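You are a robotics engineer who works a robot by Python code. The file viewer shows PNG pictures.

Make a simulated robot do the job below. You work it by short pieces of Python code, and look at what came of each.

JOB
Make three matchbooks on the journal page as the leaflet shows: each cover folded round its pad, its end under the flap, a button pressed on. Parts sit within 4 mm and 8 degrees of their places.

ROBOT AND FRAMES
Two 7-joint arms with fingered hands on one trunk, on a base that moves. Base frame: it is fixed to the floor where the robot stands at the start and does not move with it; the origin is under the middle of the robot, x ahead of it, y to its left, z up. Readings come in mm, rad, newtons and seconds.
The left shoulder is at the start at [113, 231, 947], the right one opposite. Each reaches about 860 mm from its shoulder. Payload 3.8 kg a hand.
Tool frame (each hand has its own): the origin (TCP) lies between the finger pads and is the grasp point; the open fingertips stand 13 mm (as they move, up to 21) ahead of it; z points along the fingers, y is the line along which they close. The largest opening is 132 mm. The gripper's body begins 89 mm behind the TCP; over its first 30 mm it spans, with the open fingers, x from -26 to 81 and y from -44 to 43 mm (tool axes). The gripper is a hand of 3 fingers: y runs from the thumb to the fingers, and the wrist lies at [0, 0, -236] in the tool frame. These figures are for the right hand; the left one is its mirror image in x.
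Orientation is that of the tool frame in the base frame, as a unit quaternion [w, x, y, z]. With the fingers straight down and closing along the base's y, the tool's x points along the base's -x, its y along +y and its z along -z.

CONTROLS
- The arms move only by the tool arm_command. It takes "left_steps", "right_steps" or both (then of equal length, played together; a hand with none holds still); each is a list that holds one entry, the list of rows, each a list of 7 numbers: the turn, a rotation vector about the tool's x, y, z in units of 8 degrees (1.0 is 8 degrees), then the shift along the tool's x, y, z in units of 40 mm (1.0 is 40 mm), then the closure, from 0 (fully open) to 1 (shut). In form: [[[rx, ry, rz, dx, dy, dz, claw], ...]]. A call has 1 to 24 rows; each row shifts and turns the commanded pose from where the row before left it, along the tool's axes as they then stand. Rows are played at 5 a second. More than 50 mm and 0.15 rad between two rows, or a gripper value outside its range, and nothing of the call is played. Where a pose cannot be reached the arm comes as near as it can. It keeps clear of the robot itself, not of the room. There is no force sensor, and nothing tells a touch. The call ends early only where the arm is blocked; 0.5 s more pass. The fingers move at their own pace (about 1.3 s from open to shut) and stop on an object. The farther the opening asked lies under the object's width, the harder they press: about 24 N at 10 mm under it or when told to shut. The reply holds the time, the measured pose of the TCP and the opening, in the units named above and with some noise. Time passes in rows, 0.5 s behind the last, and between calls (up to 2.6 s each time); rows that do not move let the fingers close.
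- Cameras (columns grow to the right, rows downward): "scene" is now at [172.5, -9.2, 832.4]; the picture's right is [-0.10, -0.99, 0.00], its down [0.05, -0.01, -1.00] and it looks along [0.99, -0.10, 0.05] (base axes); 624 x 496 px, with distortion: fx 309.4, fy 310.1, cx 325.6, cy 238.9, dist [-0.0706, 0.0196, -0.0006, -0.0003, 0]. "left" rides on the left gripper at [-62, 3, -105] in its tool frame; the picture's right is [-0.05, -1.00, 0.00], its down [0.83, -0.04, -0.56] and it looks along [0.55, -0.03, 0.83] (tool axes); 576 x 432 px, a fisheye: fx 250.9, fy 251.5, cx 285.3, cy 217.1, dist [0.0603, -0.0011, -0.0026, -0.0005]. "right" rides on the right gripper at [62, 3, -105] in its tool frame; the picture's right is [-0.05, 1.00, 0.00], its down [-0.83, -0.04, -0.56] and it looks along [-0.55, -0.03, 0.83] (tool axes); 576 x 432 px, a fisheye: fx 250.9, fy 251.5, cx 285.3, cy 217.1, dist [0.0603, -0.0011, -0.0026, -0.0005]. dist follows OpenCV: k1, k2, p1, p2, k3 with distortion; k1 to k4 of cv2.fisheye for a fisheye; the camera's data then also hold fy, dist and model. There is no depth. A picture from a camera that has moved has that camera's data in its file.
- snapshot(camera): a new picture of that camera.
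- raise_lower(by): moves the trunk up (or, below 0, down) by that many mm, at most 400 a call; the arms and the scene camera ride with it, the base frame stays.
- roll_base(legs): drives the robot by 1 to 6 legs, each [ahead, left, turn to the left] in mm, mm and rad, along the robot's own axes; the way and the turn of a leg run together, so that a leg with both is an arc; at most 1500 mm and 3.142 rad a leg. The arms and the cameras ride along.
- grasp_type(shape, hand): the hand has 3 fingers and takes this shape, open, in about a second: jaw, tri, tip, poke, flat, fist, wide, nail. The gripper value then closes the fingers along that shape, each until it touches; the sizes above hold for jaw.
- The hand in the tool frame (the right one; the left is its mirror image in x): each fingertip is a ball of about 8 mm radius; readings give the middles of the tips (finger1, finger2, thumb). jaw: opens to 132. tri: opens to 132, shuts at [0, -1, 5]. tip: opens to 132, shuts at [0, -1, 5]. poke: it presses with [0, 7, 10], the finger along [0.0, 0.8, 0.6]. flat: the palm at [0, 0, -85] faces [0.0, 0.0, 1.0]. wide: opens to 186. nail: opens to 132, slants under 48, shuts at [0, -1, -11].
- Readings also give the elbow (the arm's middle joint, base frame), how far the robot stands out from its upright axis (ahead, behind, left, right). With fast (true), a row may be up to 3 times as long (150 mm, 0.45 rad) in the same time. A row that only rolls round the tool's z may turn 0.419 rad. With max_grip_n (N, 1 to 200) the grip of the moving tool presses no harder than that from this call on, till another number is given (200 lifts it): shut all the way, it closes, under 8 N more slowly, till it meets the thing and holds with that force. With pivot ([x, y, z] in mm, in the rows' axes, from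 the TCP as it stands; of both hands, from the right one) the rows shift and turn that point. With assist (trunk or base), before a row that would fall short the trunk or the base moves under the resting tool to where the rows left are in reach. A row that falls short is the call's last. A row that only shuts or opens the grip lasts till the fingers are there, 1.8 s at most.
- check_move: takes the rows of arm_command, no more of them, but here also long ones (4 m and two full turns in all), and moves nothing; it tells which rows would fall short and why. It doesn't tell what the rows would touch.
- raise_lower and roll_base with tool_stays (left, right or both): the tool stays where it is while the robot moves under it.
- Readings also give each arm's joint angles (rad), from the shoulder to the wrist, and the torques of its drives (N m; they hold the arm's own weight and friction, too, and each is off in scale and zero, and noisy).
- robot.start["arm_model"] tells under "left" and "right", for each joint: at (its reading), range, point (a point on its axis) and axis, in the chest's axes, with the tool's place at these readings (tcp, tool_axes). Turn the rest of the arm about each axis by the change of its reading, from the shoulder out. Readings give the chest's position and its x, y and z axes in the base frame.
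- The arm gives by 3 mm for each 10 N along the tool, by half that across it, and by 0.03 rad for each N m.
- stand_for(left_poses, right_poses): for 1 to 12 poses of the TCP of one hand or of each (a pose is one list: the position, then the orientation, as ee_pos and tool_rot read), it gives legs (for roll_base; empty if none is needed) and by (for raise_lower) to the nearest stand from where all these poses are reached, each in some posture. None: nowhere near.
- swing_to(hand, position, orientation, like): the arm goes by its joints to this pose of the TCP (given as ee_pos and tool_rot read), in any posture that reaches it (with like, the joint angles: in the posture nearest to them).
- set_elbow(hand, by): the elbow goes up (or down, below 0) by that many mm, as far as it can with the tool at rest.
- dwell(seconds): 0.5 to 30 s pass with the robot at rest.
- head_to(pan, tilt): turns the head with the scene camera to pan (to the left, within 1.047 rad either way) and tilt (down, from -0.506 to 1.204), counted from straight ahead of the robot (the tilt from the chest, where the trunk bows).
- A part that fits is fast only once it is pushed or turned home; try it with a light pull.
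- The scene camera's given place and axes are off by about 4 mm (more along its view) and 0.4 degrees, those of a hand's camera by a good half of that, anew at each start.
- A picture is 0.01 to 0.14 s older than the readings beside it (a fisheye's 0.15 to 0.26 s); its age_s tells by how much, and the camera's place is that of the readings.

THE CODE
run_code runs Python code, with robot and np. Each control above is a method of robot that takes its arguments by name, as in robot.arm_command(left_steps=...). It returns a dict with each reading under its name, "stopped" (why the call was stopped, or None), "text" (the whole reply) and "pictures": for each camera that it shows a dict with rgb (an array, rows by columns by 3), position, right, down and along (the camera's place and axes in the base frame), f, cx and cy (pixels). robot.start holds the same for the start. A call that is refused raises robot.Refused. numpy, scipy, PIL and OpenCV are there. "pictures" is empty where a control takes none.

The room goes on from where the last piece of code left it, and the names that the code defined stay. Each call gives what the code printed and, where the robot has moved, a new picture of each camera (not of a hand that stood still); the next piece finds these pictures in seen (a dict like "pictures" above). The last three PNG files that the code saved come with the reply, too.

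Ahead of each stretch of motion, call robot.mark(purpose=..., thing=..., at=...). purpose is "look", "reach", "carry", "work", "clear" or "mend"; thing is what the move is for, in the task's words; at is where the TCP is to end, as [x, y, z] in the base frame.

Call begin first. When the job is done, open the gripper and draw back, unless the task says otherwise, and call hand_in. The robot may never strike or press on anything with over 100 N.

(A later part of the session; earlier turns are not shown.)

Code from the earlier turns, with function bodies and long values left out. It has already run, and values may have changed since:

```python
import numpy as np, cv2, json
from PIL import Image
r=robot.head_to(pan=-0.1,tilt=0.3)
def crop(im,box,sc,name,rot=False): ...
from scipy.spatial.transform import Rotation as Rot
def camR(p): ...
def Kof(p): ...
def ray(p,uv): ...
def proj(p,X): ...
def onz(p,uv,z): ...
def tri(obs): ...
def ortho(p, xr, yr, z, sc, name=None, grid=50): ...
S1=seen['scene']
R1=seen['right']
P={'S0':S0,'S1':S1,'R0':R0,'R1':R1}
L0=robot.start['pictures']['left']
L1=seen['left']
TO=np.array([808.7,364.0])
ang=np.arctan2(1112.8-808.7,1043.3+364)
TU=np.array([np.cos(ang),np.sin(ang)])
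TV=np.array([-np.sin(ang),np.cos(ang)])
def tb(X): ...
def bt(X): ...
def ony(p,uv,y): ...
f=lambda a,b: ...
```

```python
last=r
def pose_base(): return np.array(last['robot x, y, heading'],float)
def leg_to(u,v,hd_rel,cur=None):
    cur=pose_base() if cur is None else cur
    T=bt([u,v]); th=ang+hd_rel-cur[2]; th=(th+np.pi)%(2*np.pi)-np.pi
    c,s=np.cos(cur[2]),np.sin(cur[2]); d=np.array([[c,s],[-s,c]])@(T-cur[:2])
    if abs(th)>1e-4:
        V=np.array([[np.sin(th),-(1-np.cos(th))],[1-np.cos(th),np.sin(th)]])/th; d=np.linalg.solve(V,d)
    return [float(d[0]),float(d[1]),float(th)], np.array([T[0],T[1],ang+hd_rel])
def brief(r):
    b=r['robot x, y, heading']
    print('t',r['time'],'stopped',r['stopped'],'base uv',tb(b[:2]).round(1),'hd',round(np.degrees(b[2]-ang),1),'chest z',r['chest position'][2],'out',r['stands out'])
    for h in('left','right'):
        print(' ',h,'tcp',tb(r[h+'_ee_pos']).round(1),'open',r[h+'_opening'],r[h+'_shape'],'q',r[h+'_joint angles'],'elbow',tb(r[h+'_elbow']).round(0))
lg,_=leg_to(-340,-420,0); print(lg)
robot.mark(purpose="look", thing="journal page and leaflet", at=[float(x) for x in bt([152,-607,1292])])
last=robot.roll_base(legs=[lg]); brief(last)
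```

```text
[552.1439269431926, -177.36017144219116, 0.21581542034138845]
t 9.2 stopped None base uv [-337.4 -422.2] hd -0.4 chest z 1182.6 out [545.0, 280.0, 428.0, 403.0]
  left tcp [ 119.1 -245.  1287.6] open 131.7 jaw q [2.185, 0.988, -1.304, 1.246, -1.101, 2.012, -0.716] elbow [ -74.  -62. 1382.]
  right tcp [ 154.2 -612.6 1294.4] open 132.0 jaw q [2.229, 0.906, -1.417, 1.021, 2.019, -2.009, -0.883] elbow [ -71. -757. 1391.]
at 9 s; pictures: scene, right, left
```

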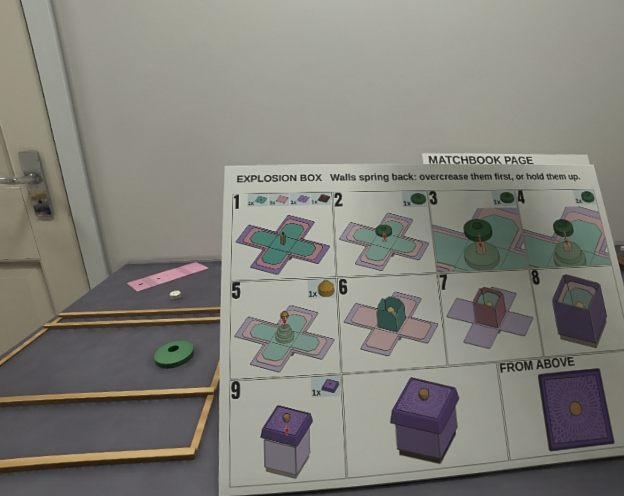

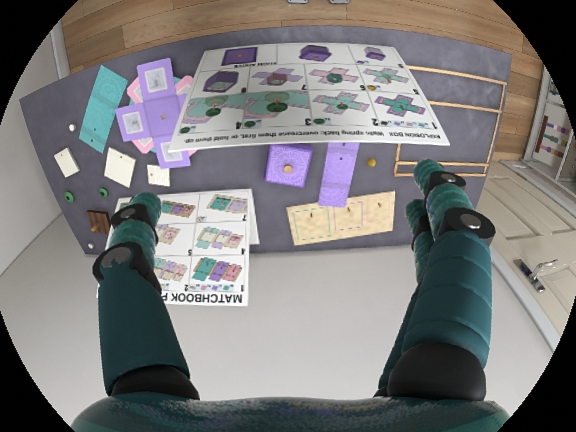

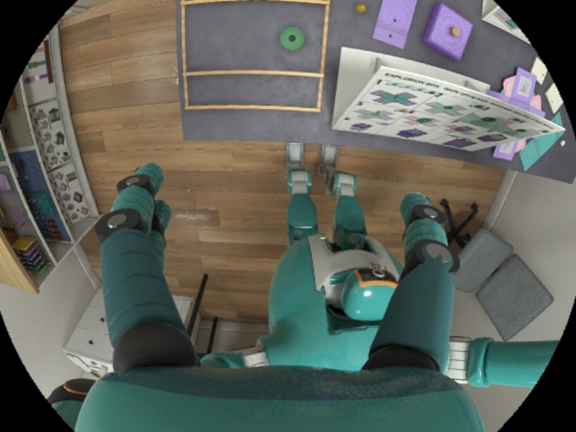

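```python
P['R2']=seen['right'];P['L2']=seen['left'];P['S2']=seen['scene']
def top(p,ur,vr,z,sc,name=None,grid=50,ret=False):
    us=np.arange(ur[1],ur[0],-1/sc); vs=np.arange(vr[1],vr[0],-1/sc)
    X=bt(np.stack(list(np.meshgrid(us,vs,indexing='ij'))+[np.full((len(us),len(vs)),float(z))],-1))
    uv=proj(p,X).astype(np.float32)
    im=cv2.remap(p['rgb'],uv[...,0],uv[...,1],cv2.INTER_CUBIC).copy()
    if grid:
        for x in np.arange(np.ceil(ur[0]/grid)*grid,ur[1],grid):
            v=int(round((ur[1]-x)*sc)); cv2.putText(im,str(int(x)),(2,v+4),0,0.4,(255,255,0),1)
            for y in np.arange(np.ceil(vr[0]/grid)*grid,vr[1],grid):
                u=int(round((vr[1]-y)*sc)); cv2.drawMarker(im,(u,v),(255,40,0),0,5,1)
        for y in np.arange(np.ceil(vr[0]/grid)*grid,vr[1],grid):
            u=int(round((vr[1]-y)*sc)); cv2.putText(im,str(int(y)),(u-18,12),0,0.4,(255,255,0),1)
    if name: Image.fromarray(im).save(name)
    if ret: return im
top(P['R2'],(-20,680),(-1480,30),800,1.0,'a.png',100)
top(P['R2'],(180,640),(-720,-250),800,2.4,'b.png',50)
crop(P['R2']['rgb'],(95,180,265,315),7,'c.png',True)
```

```text
at 9 s; pictures: a.png, b.png, c.png
```

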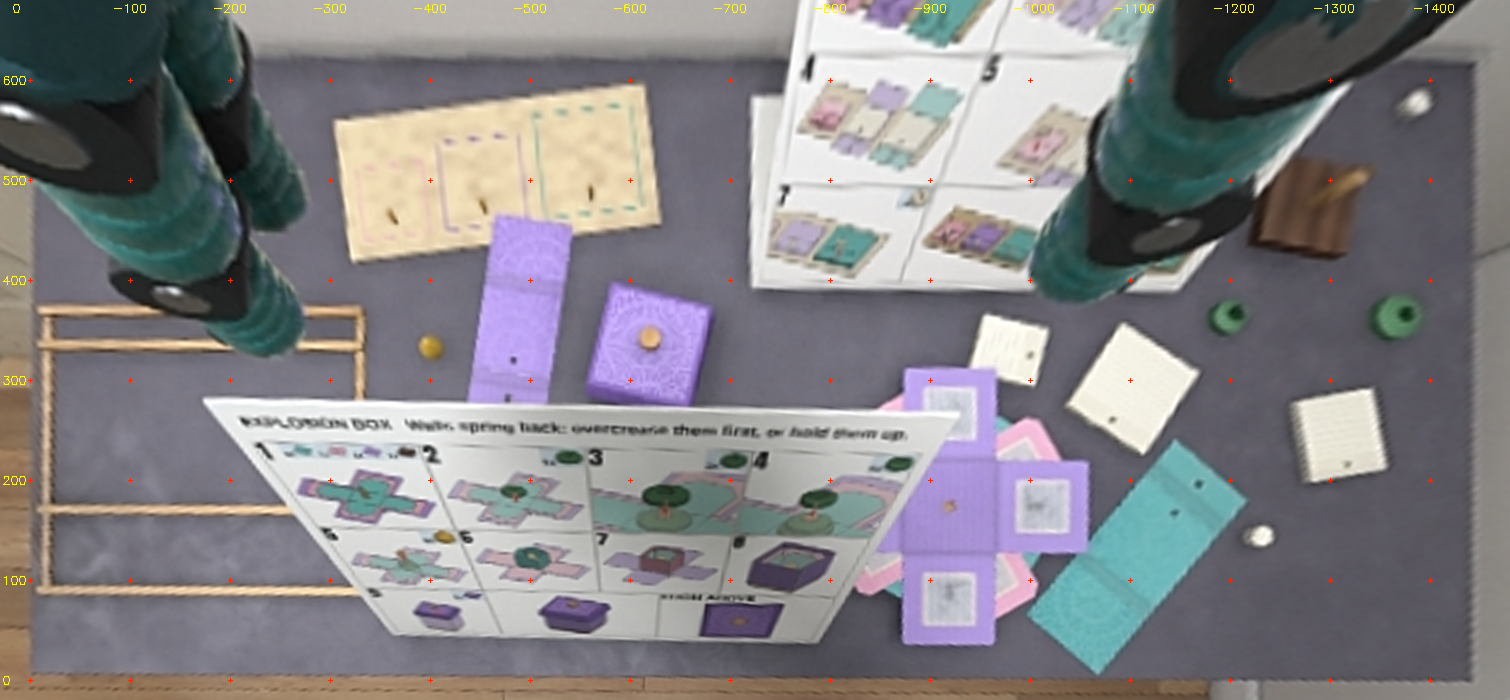

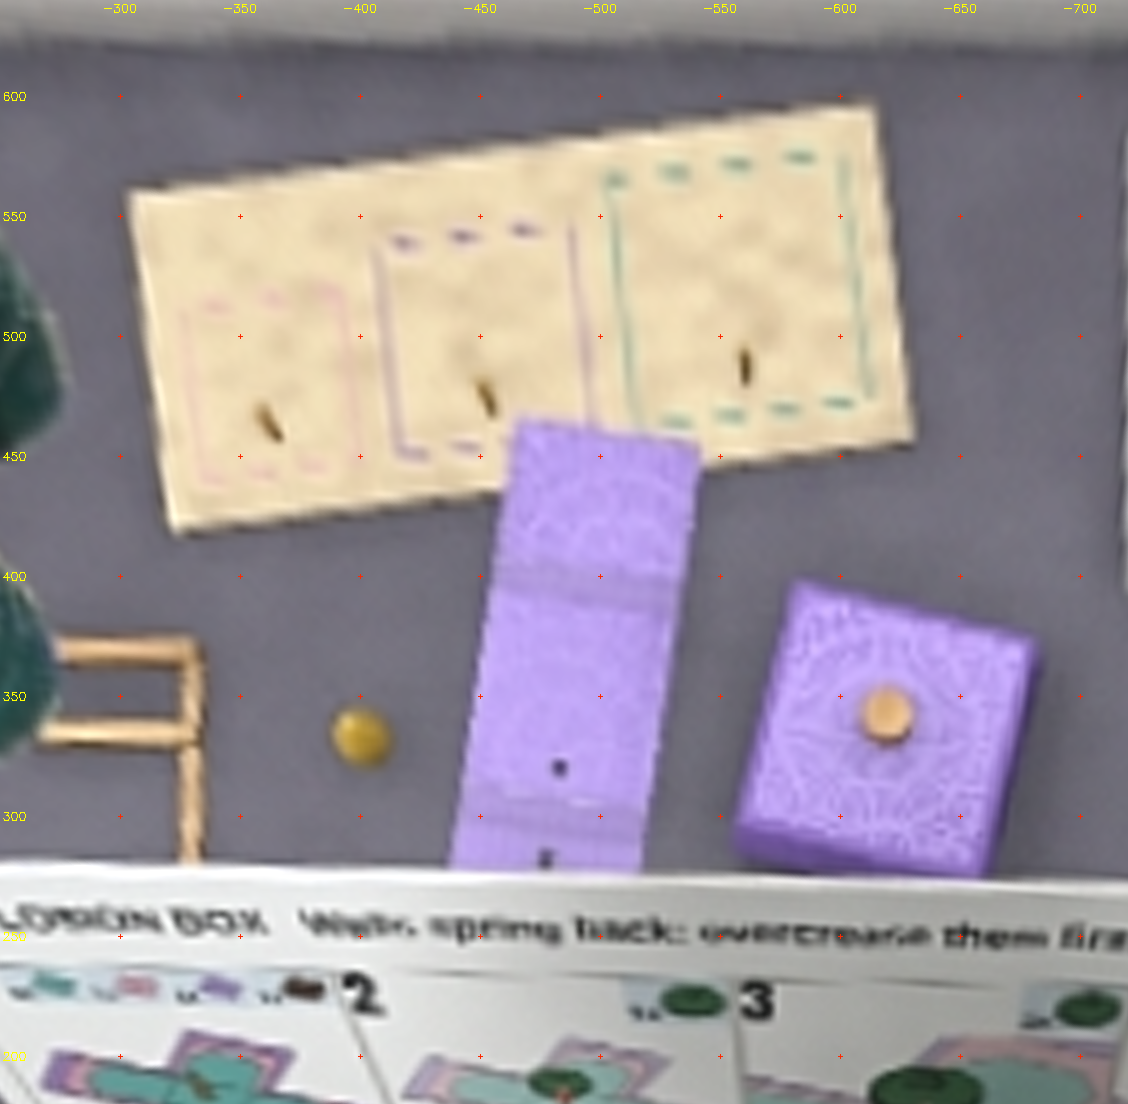

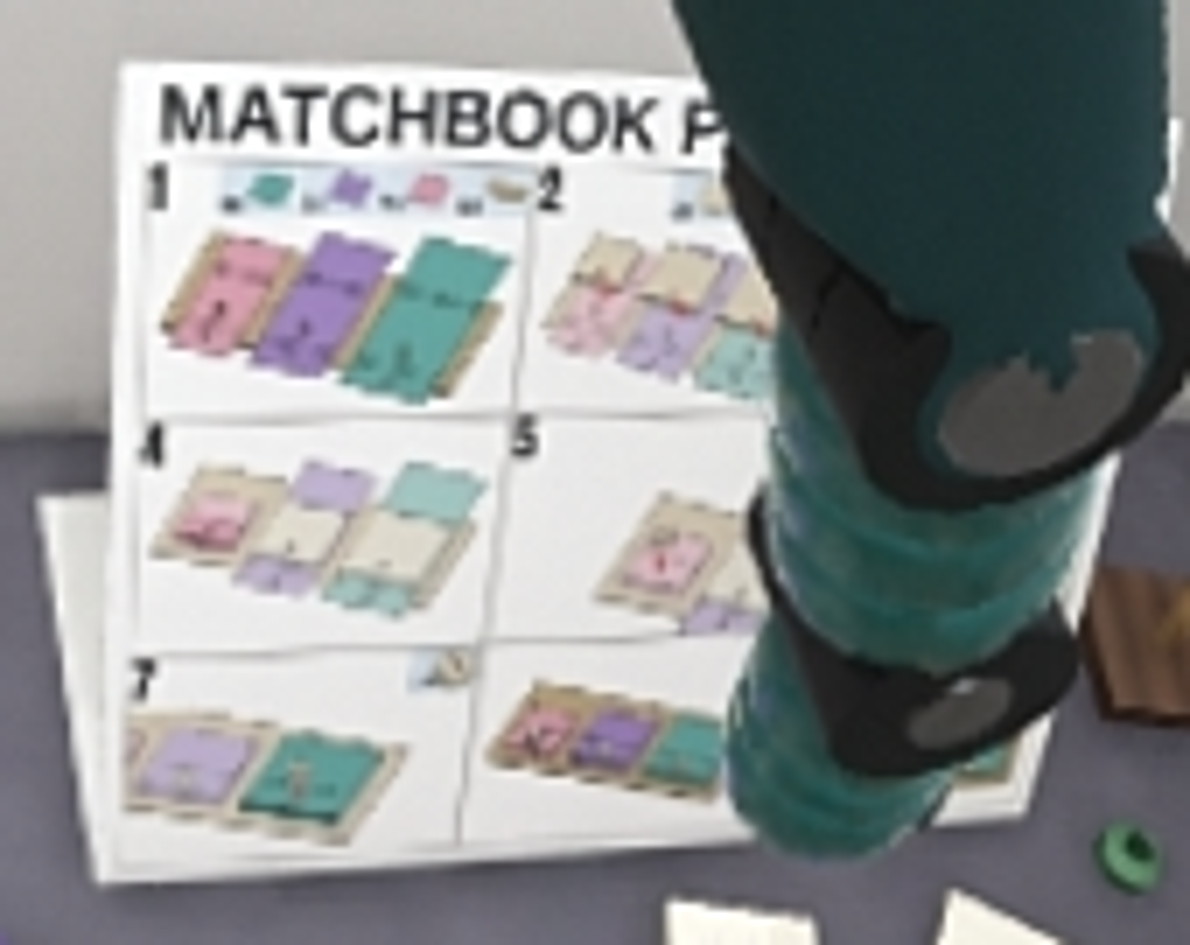

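```python
from scipy.optimize import least_squares
AM=robot.start['arm_model']
def rotv(v): return Rot.from_rotvec(v).as_matrix()
def q2R(q): return Rot.from_quat([q[1],q[2],q[3],q[0]]).as_matrix()
def R2q(R):
    x,y,z,w=Rot.from_matrix(R).as_quat(); return [float(w),float(x),float(y),float(z)]
def _rod(a,t):
    K=np.array([[0,-a[2],a[1]],[a[2],0,-a[0]],[-a[1],a[0],0]]); return np.eye(3)+np.sin(t)*K+(1-np.cos(t))*K@K
AMn={h:dict(at=np.array(m['at']),rg=np.array(m['range']),pt=np.array(m['point']),ax=np.array(m['axis'])/np.linalg.norm(m['axis'],axis=1)[:,None],tcp=np.array(m['tcp']),R=np.array(m['tool_axes']).T) for h,m in AM.items()}
def fk(h,q,jac=False):
    m=AMn[h]; R=np.eye(3); t=np.zeros(3); pts=[]; axs=[]
    for i in range(7):
        pts.append(R@m['pt'][i]+t); axs.append(R@m['ax'][i])
        Ri=_rod(m['ax'][i],q[i]-m['at'][i]); t=t+R@(m['pt'][i]-Ri@m['pt'][i]); R=R@Ri
    p=R@m['tcp']+t
    if jac: return p,R@m['R'],np.array(pts),np.array(axs)
    return p,R@m['R'],np.array(pts)
def chest(r): return np.array(r['chest position']),np.array(r['chest axes']).T
c,Rc=chest(last)
for h in('left','right'):
    p,R,pts=fk(h,last[h+'_joint angles']); print(c+Rc@p,last[h+'_ee_pos'],c+Rc@pts[3],last[h+'_elbow']); print(Rc@R,q2R(last[h+'_tool_rot']))
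print(last['chest position'],last['robot x, y, heading'])
top(P['L2'],(-700,400),(-1000,200),800,1.0,'a.png',100)
crop(P['S2']['rgb'],(100,240,240,320),9,'b.png')
print(tb(onz(P['S2'],[(127.5,282.5),(136,290.5),(208,268),(195,262),(175.3,297)],800)))
```

```text
[ 979.006  148.856 1287.456] [976.9, 149.7, 1287.6] [ 753.152  286.664 1384.884] [749.6, 287.8, 1382.4]
[[-0.979 -0.206 -0.002]
 [-0.206  0.979 -0.   ]
 [ 0.001  0.    -1.   ]] [[-0.978 -0.207 -0.004]
 [-0.207  0.978 -0.   ]
 [ 0.004  0.    -1.   ]]
[1089.373 -202.796 1294.111] [1088.8, -202.2, 1294.4] [ 902.69  -391.37  1392.803] [899.3, -391.2, 1391.4]
[[-0.979 -0.202 -0.001]
 [-0.202  0.979 -0.001]
 [ 0.001 -0.001 -1.   ]] [[-0.98  -0.201  0.002]
 [-0.201  0.98   0.   ]
 [-0.002 -0.    -1.   ]]
[553.3, -123.8, 1182.6] [568.1, -119.9, 0.206]
[[ 503.643  -65.691  800.   ]
 [ 462.13  -103.209  800.   ]
 [ 572.268 -222.544  800.   ]
 [ 615.691 -179.149  800.   ]
 [ 426.661 -195.53   800.   ]]
at 9 s; pictures: a.png, b.png
```

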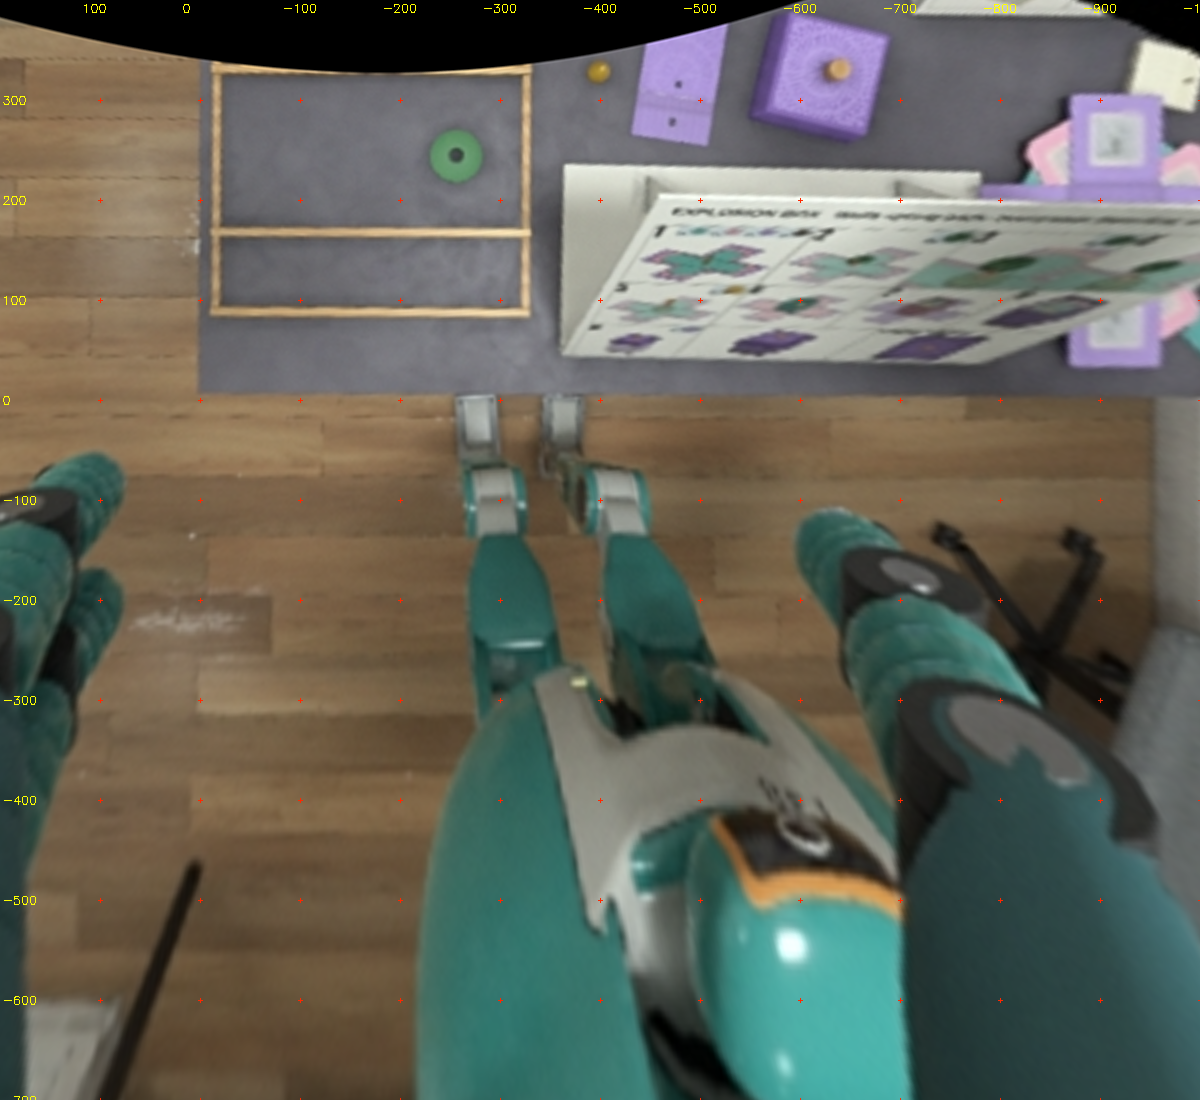

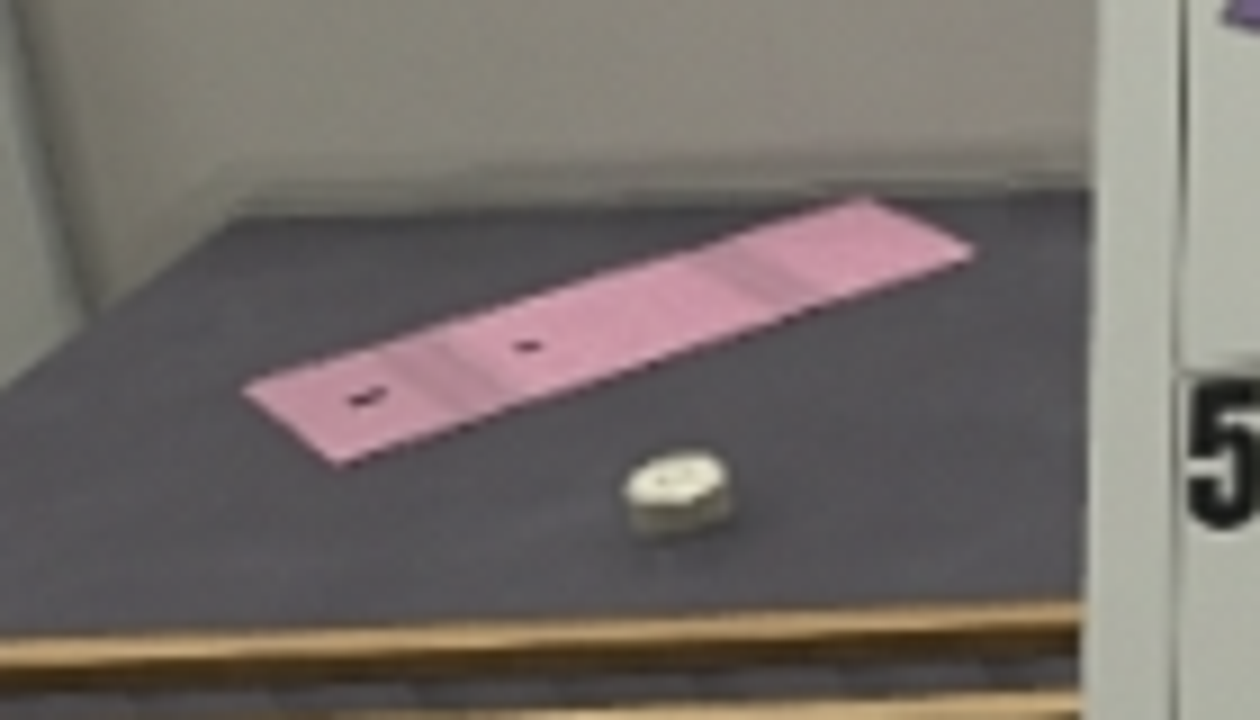

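```python
lg,_=leg_to(-320,-920,0); print(lg)
robot.mark(purpose="reach", thing="teal cover", at=[float(x) for x in bt([172,-1107,1292])])
last=robot.roll_base(legs=[lg]); brief(last)
last=robot.head_to(pan=-0.1,tilt=0.5)
P['S3']=last['pictures'].get('scene') or robot.snapshot(camera='scene')['pictures']['scene']
```

```text
[19.074300920871917, -497.7733325736671, 0.006815420341388823]
t 14.1 stopped None base uv [-321.1 -919.7] hd 0.0 chest z 1180.8 out [544.0, 280.0, 429.0, 403.0]
  left tcp [ 135.6 -737.7 1286.9] open 131.7 jaw q [2.185, 0.99, -1.304, 1.246, -1.101, 2.012, -0.716] elbow [ -57. -556. 1387.]
  right tcp [  172.3 -1104.2  1293.2] open 132.0 jaw q [2.229, 0.906, -1.417, 1.021, 2.019, -2.007, -0.883] elbow [  -50. -1249.  1394.]
at 15 s; pictures: scene, right, left
```

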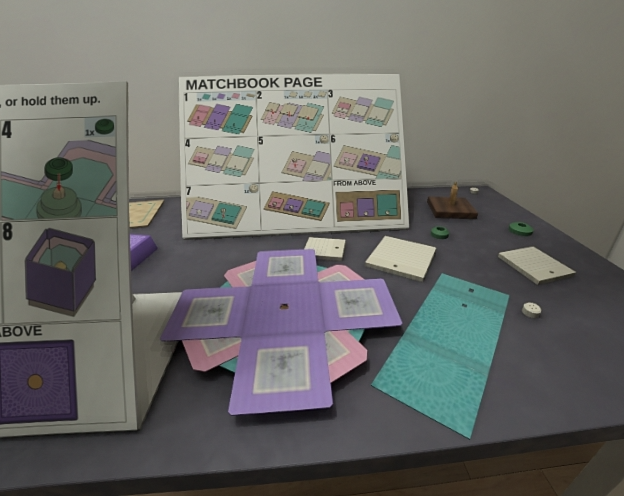

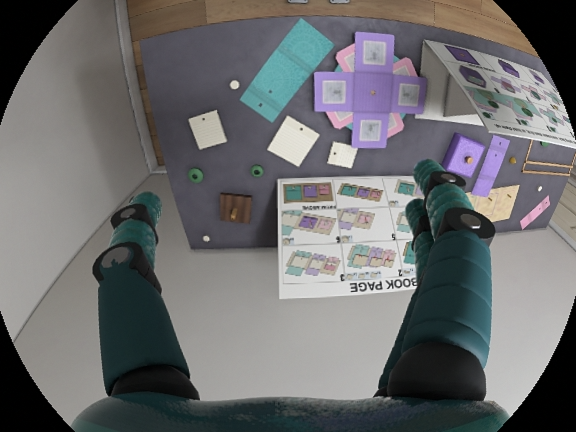

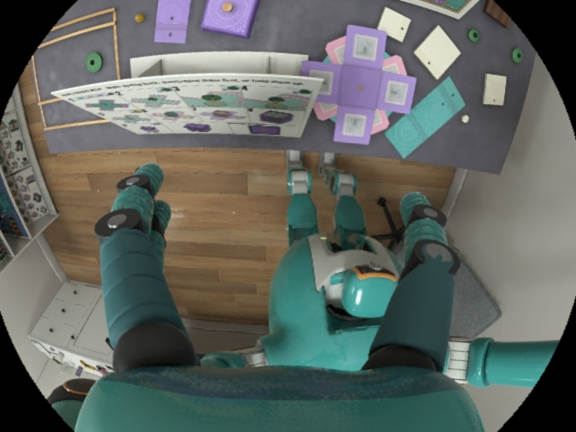

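```python
def snap(cam,n=4):
    ps=[robot.snapshot(camera=cam)['pictures'][cam] for i in range(n)]
    p=dict(ps[-1]); p['rgb']=np.mean([q['rgb'].astype(np.float32) for q in ps],0).round().astype(np.uint8)
    for k in('position','right','down','along'): p[k]=np.mean([q[k] for q in ps],0)
    return p
P['S3']=snap('scene',6); P['R3']=snap('right',4); P['L3']=snap('left',2)
def crop(im,box,sc,name,rot=False,sharp=0):
    x0,y0,x1,y1=box
    I=cv2.resize(im[y0:y1,x0:x1],None,fx=sc,fy=sc,interpolation=cv2.INTER_LANCZOS4)
    if sharp: I=cv2.addWeighted(I,1+sharp,cv2.GaussianBlur(I,(0,0),sc*0.9),-sharp,0)
    if rot: I=I[::-1,::-1]
    Image.fromarray(I).save(name)
crop(P['S3']['rgb'],(175,70,415,240),6.5,'a.png',sharp=0.6)
crop(P['S3']['rgb'],(295,175,600,445),4.5,'b.png')
top(P['R3'],(-20,680),(-1480,-800),800,1.8,'c.png',50)
```

```text
at 15 s; pictures: a.png, b.png, c.png
```

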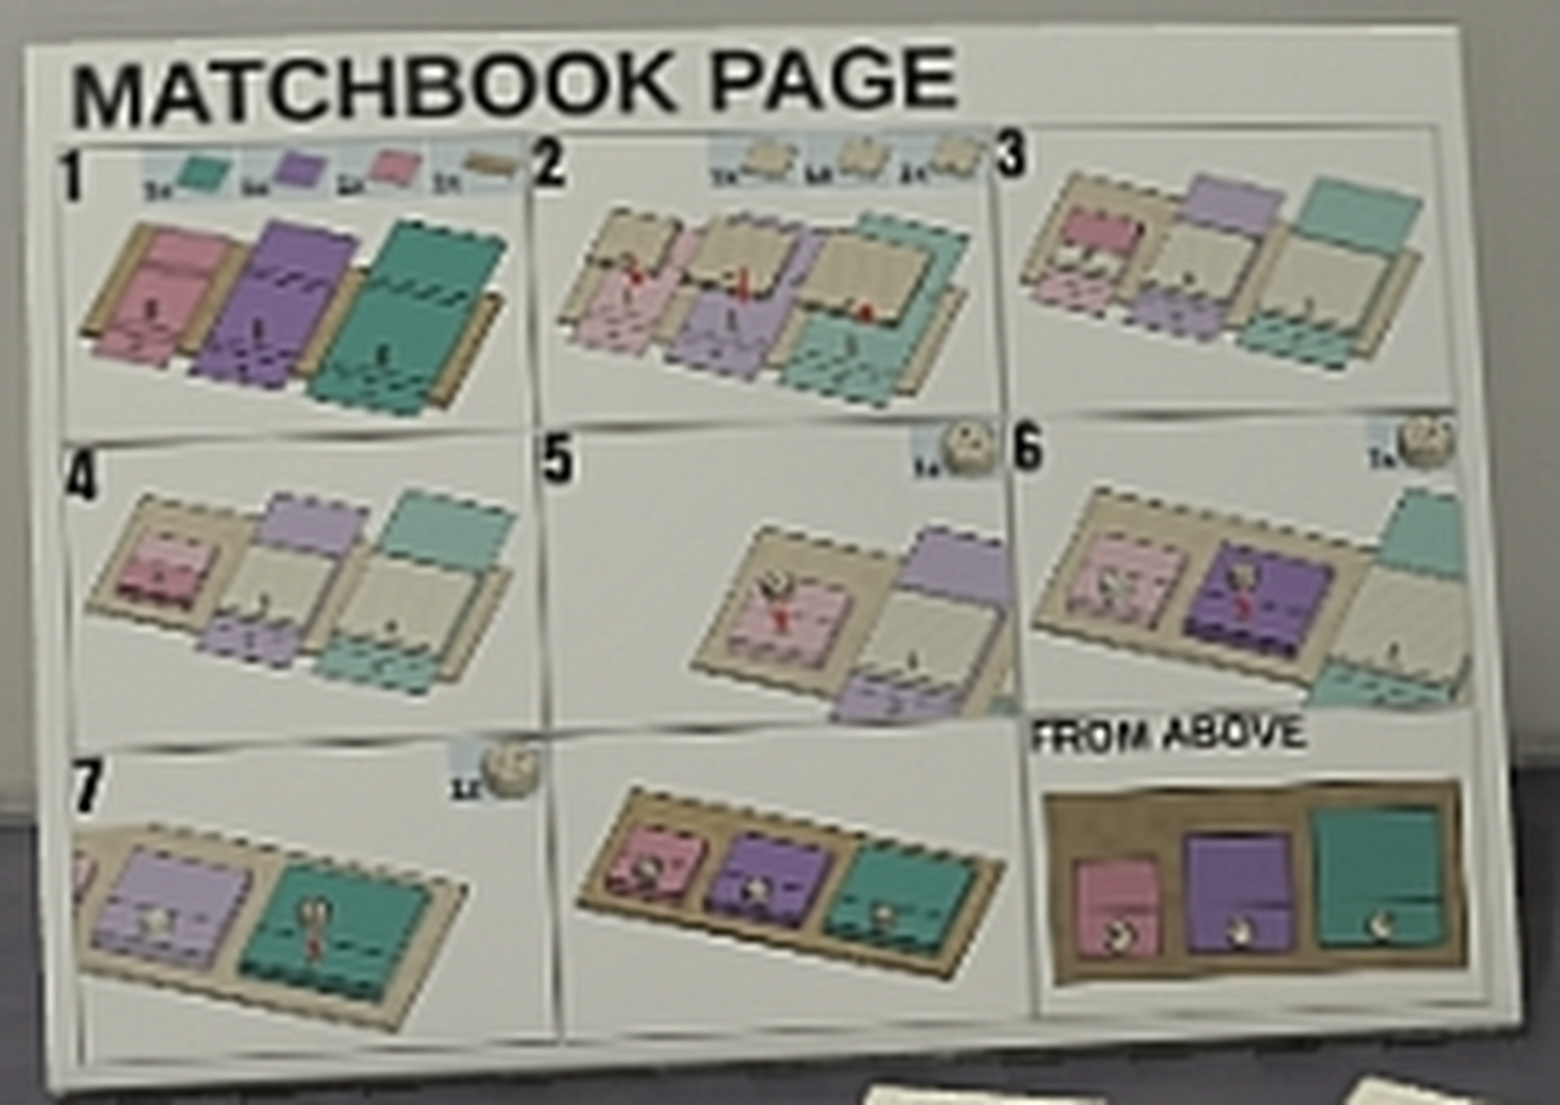

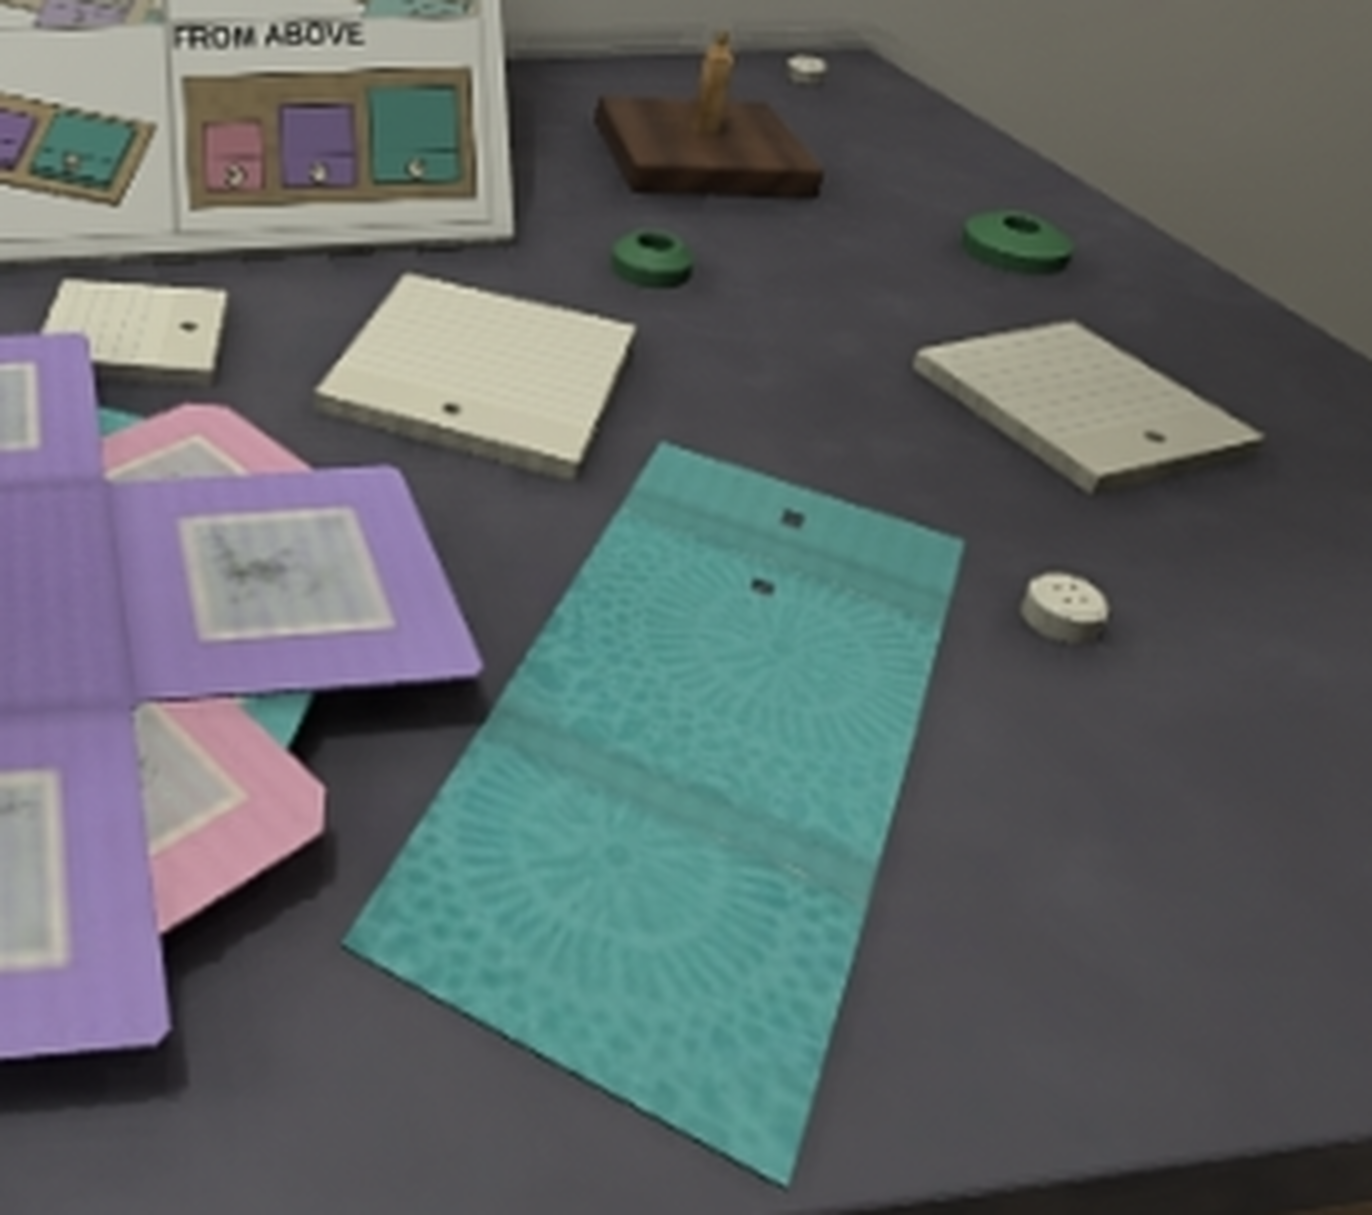

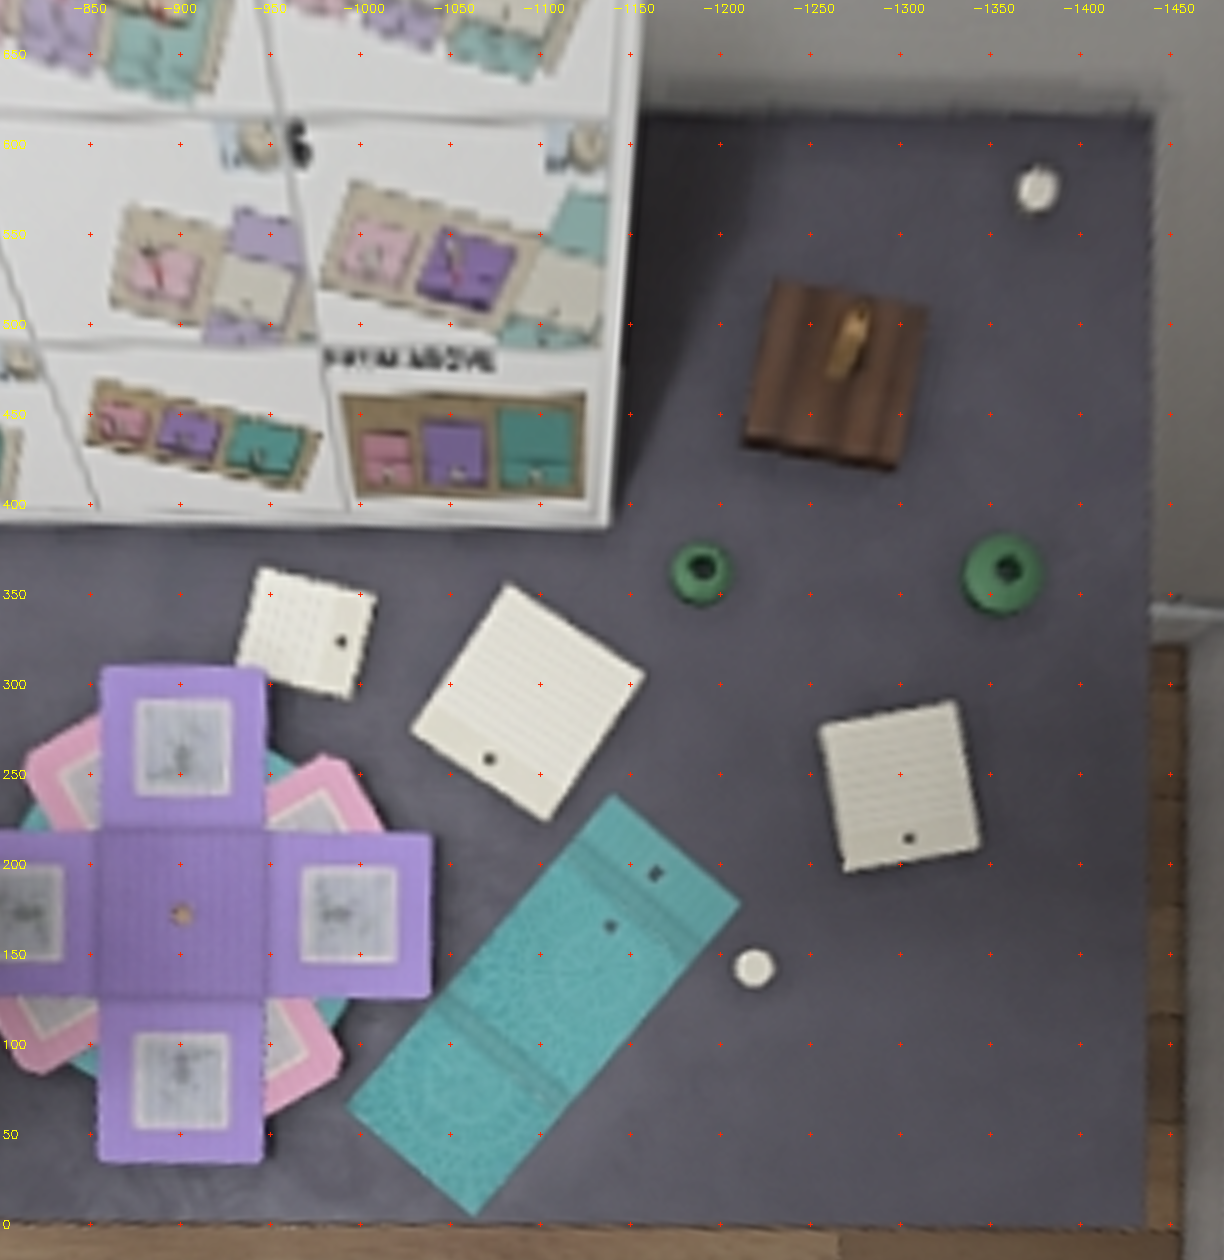

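```python
RT=rotv([0,0,ang])   # table axes in base frame
def Rtool(phi,tx=0,ty=0):
    # tool z down, tool y at angle phi (deg) from +u toward +v ; then turned about own x, y (deg)
    p=np.radians(phi); y=np.array([np.cos(p),np.sin(p),0]); z=np.array([0,0,-1.]); x=np.cross(y,z)
    return np.stack([x,y,z],1)@rotv([np.radians(tx),0,0])@rotv([0,np.radians(ty),0])
def meas(h,r=None):
    r=r or last; return tb(r[h+'_ee_pos']), RT.T@q2R(r[h+'_tool_rot'])
CMD={}; CLAW={'left':0.0,'right':0.0}
def sync(h): CMD[h]=meas(h)
def rows_to(h,wps,start=None,claw0=None):
    # wps: list of dict(p=,R=,c=,step=,n=) in table frame
    p,R=start or CMD[h]; c=CLAW[h] if claw0 is None else claw0; rows=[]
    for w in wps:
        p1=np.array(w.get('p',p),float); R1=w.get('R',R); c1=w.get('c',c)
        rv=Rot.from_matrix(R.T@R1).as_rotvec()
        n=max(w.get('n',1),int(np.ceil(np.linalg.norm(p1-p)/w.get('step',42))),int(np.ceil(np.linalg.norm(rv)/0.14)))
        p0,R0,c0=p,R,c
        for i in range(1,n+1):
            pi=p0+(p1-p0)*i/n; Ri=R0@rotv(rv*i/n)
            rows.append([float(x) for x in list(rv/n/np.radians(8))+list(R.T@(pi-p)/40)+[c0+(c1-c0)*i/n]])
            p,R=pi,Ri
        c=c1
    return rows,(p,R),c
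LOG=[]
def go(h,wps,show=True,**kw):
    global last
    rows,end,c=rows_to(h,wps)
    nch=int(np.ceil(len(rows)/24)); sz=int(np.ceil(len(rows)/nch))
    for i in range(0,len(rows),sz):
        last=robot.arm_command(**{h+'_steps':[rows[i:i+sz]]},**kw); LOG.append(last)
        if last['stopped']:
            print('STOPPED',last['stopped']); sync(h); CLAW[h]=rows[min(i+sz,len(rows))-1][6]; stat(h); return last
    CMD[h]=end; CLAW[h]=c
    if show: stat(h)
    return last
def stat(h):
    p,R=meas(h); pc,Rc_=CMD[h]
    print('t',last['time'],h,'tcp',p.round(1),'err',(p-pc).round(1),'roterr',np.degrees(Rot.from_matrix(R@Rc_.T).as_rotvec()).round(1),'open',last[h+'_opening'],'tips',last[h+'_fingertips'],'\n   q',last[h+'_joint angles'],'tau',last[h+'_joint torques'],'elbow',tb(last[h+'_elbow']).round(0),'chest',tb(last['chest position']).round(0))
def mark(purpose,thing,p): robot.mark(purpose=purpose,thing=thing,at=[float(x) for x in bt(p)])
def check(h,wps):
    rows,_,_=rows_to(h,[dict(w,step=1e4) for w in wps]); 
    rows,_,_=rows_to(h,wps)
    return robot.check_move(**{h+'_steps':[rows[:24]]})['text']
mark('reach','teal cover',[45,-1037,900])
last=robot.grasp_type(shape='nail',hand='right'); sync('right'); sync('left'); stat('right')
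wps=[dict(p=[45,-1037,900],R=Rtool(139.5),c=0.68)]
print(check('right',wps))
```

```text
t 16.2 right tcp [  172.4 -1104.8  1293. ] err [0. 0. 0.] roterr [0. 0. 0.] open 132.0 tips [[12.5, 74.1, 4.7], [-11.5, 74.4, 4.7], [0.2, -75.3, 3.9]] 
   q [2.229, 0.906, -1.417, 1.021, 2.019, -2.007, -0.883] tau [14.88, 1.95, 5.07, -0.14, -0.19, -0.05, 0.11] elbow [  -50. -1249.  1394.] chest [-337. -918. 1182.]
every row is in reach
right fingertips at the last pose, as now bent (base frame): [[1001.0, -616.0, 895.0], [1012.0, -595.0, 895.0], [1137.0, -676.0, 897.0]]
at 16 s; pictures: scene
```

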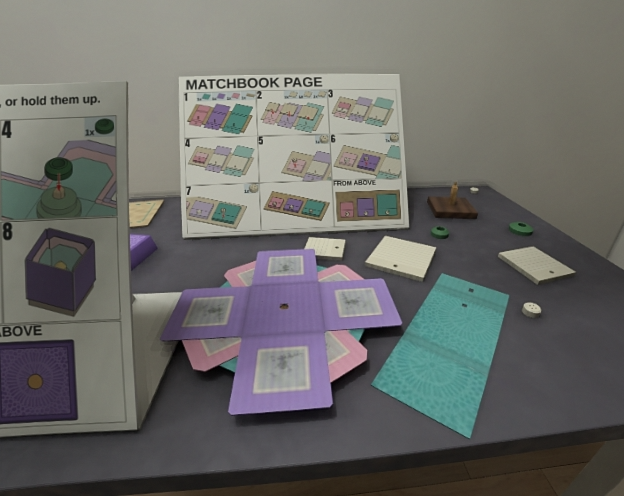

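```python
go('right',[dict(p=[50,-1041,890],R=Rtool(139.5),c=0.72)])
P['R4']=snap('right',3); P['S4']=snap('scene',3)
crop(P['R4']['rgb'],(170,100,410,300),6,'a.png',True)
```

```text
t 18.8 right tcp [   49.3 -1041.9   891.3] err [-0.7 -0.9  1.3] roterr [-0.2 -0.1  0.1] open 36.7 tips [[12.6, 26.7, -10.8], [-12.6, 26.8, -10.9], [-0.2, -29.5, -9.7]] 
   q [1.67, 0.956, -1.651, 2.072, 1.539, -1.208, -0.984] tau [13.36, 3.62, 6.18, 1.27, -0.09, 0.07, 0.03] elbow [  -14. -1312.  1235.] chest [-337. -918. 1182.]
at 19 s; pictures: scene, right, a.png
```

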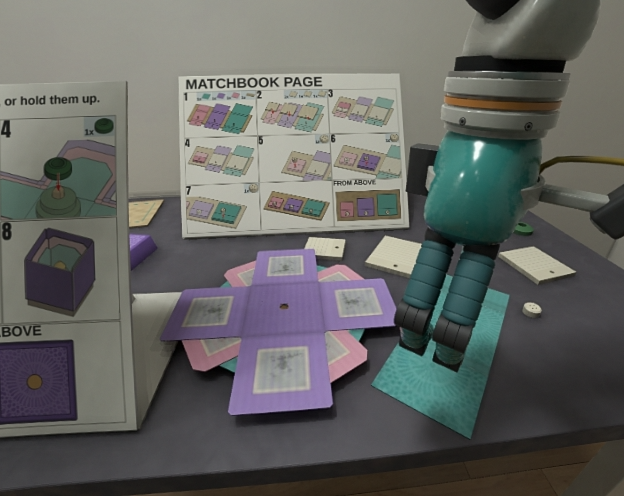

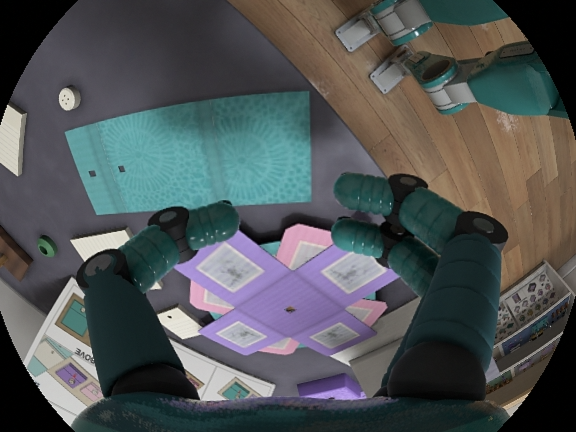

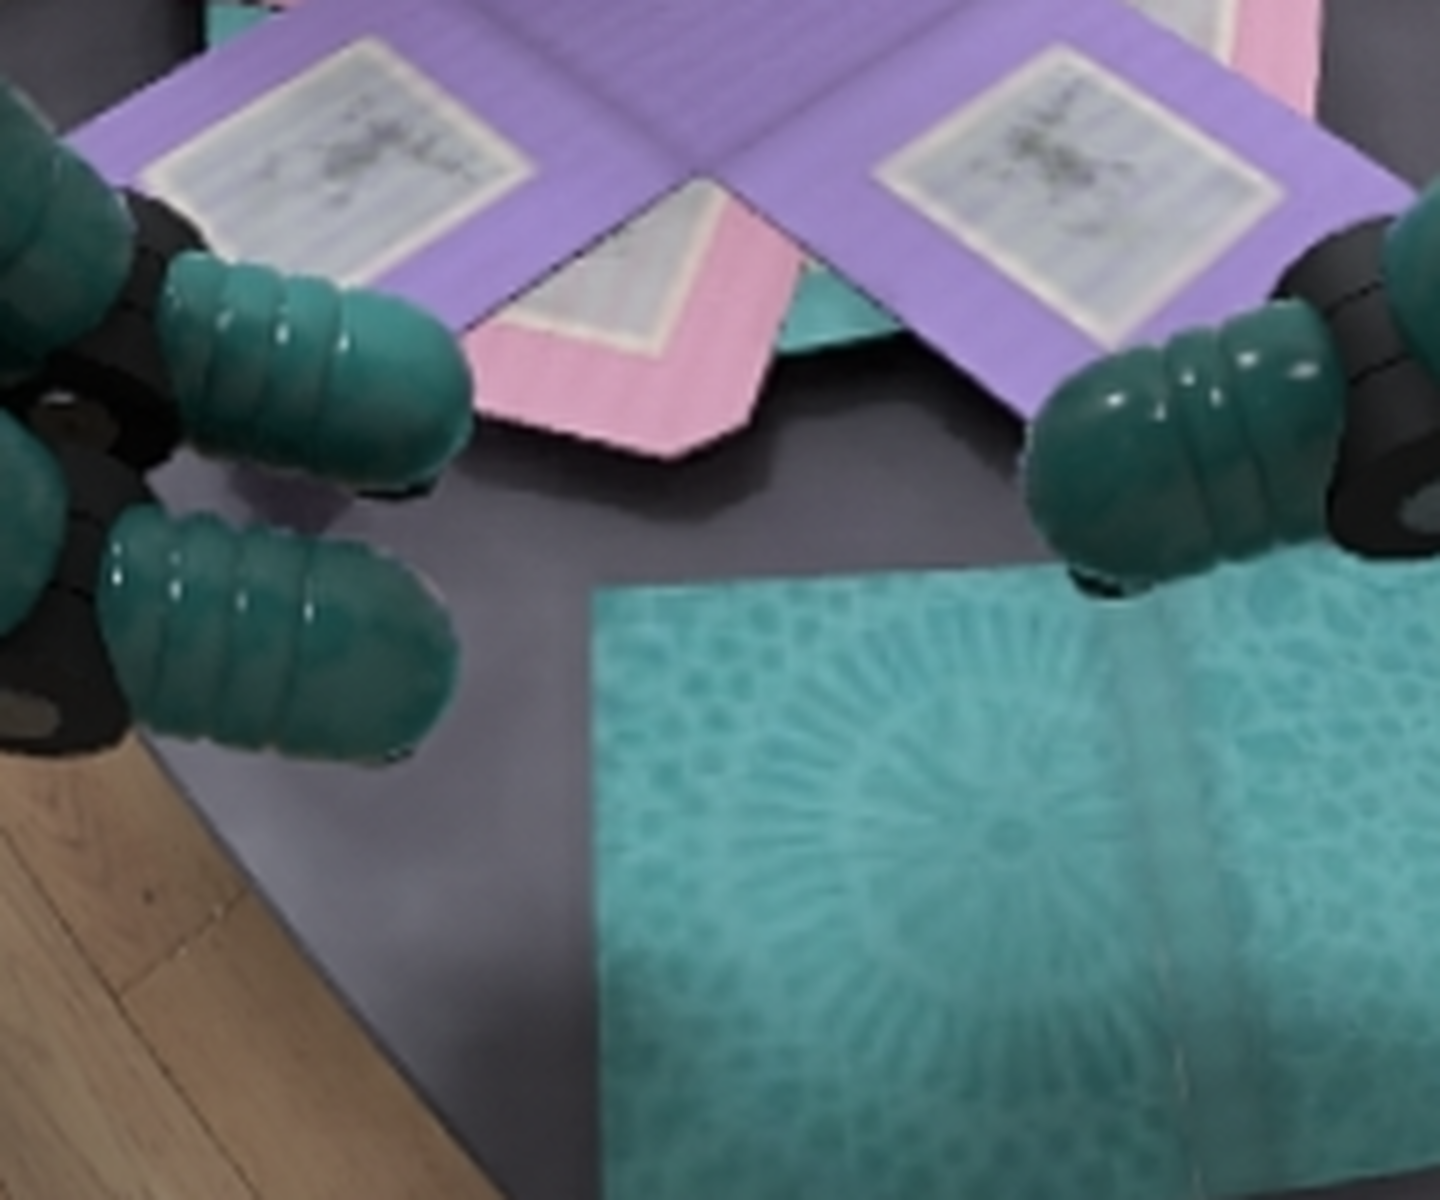

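```python
crop(P['S4']['rgb'],(380,290,500,390),12,'a.png')
def marks(p,pts,box,sc,name,col=(255,0,0),rot=False):
    x0,y0,x1,y1=box
    I=cv2.resize(p['rgb'][y0:y1,x0:x1],None,fx=sc,fy=sc,interpolation=cv2.INTER_CUBIC)
    for q in np.atleast_2d(proj(p,bt(np.array(pts,float)))):
        cv2.drawMarker(I,(int((q[0]-x0+.5)*sc),int((q[1]-y0+.5)*sc)),col,0,12,1)
    if rot: I=I[::-1,::-1]
    Image.fromarray(I).save(name)
def tips(h,r=None):
    r=r or last; p,R=meas(h,r); return p+np.array(r[h+'_fingertips'])@R.T
T=tips('right'); print(T)
marks(P['S4'],list(T)+list(T-[0,0,8]),(380,290,500,390),12,'a.png')
marks(P['R4'],list(T)+list(T-[0,0,8]),(180,150,410,280),6,'b.png')
def corner(p,uv,w=3):
    g=cv2.cvtColor(p['rgb'],cv2.COLOR_RGB2GRAY)
    c=cv2.cornerSubPix(g,np.array([[uv]],np.float32),(w,w),(-1,-1),(3,40,0.01))[0,0]; return c
for n,a,b,c_ in [('c1',(310,91.5),(470,437.5),(300,17.5)),('c2',(310.5,201),(371.3,384.3),(333.5,48)),('c3',(65,131),(509,294.5),(240,98)),('c4',(96,214.5),(442.3,272.8),(273,122))]:
    o=[(P['R4'],corner(P['R4'],a)),(P['S3'],corner(P['S3'],b)),(P['R3'],corner(P['R3'],c_))]
    X,e=tri(o); print(n,tb(X).round(1),e,[tb(onz(p,uv,800)).round(1)[:2] for p,uv in o])
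```

```text
[[   20.837 -1034.156   902.034]
 [   37.108 -1014.913   902.082]
 [   71.913 -1060.875   901.101]]
c1 [    4.4 -1061.7   800.6] [array([ 1. , -1.2]), array([1.7, 0.4]), array([0.7, 0.8])] [array([    5.6, -1061.4]), array([    5.2, -1060.7]), array([    2.5, -1063. ])]
c2 [  72.  -992.   793.7] [array([-5.4, -3. ]), array([ 0.8, -0.9]), array([ 2.7, -1.2])] [array([  68.5, -989.3]), array([  66.6, -989.5]), array([  75.2, -999.2])]
c3 [  179.  -1209.3   802.6] [array([ 0.8, -2.2]), array([ 0.5, -1. ]), array([0.7, 0.5])] [array([  184.1, -1210.9]), array([  180.1, -1210.1]), array([  178. , -1211.2])]
c4 [  239.3 -1138.    803.3] [array([ 0.3, -2.1]), array([ 0.6, -1. ]), array([0.9, 0.3])] [array([  246.5, -1138.1]), array([  241.4, -1138.6]), array([  239. , -1140.2])]
at 19 s; pictures: a.png, b.png
```

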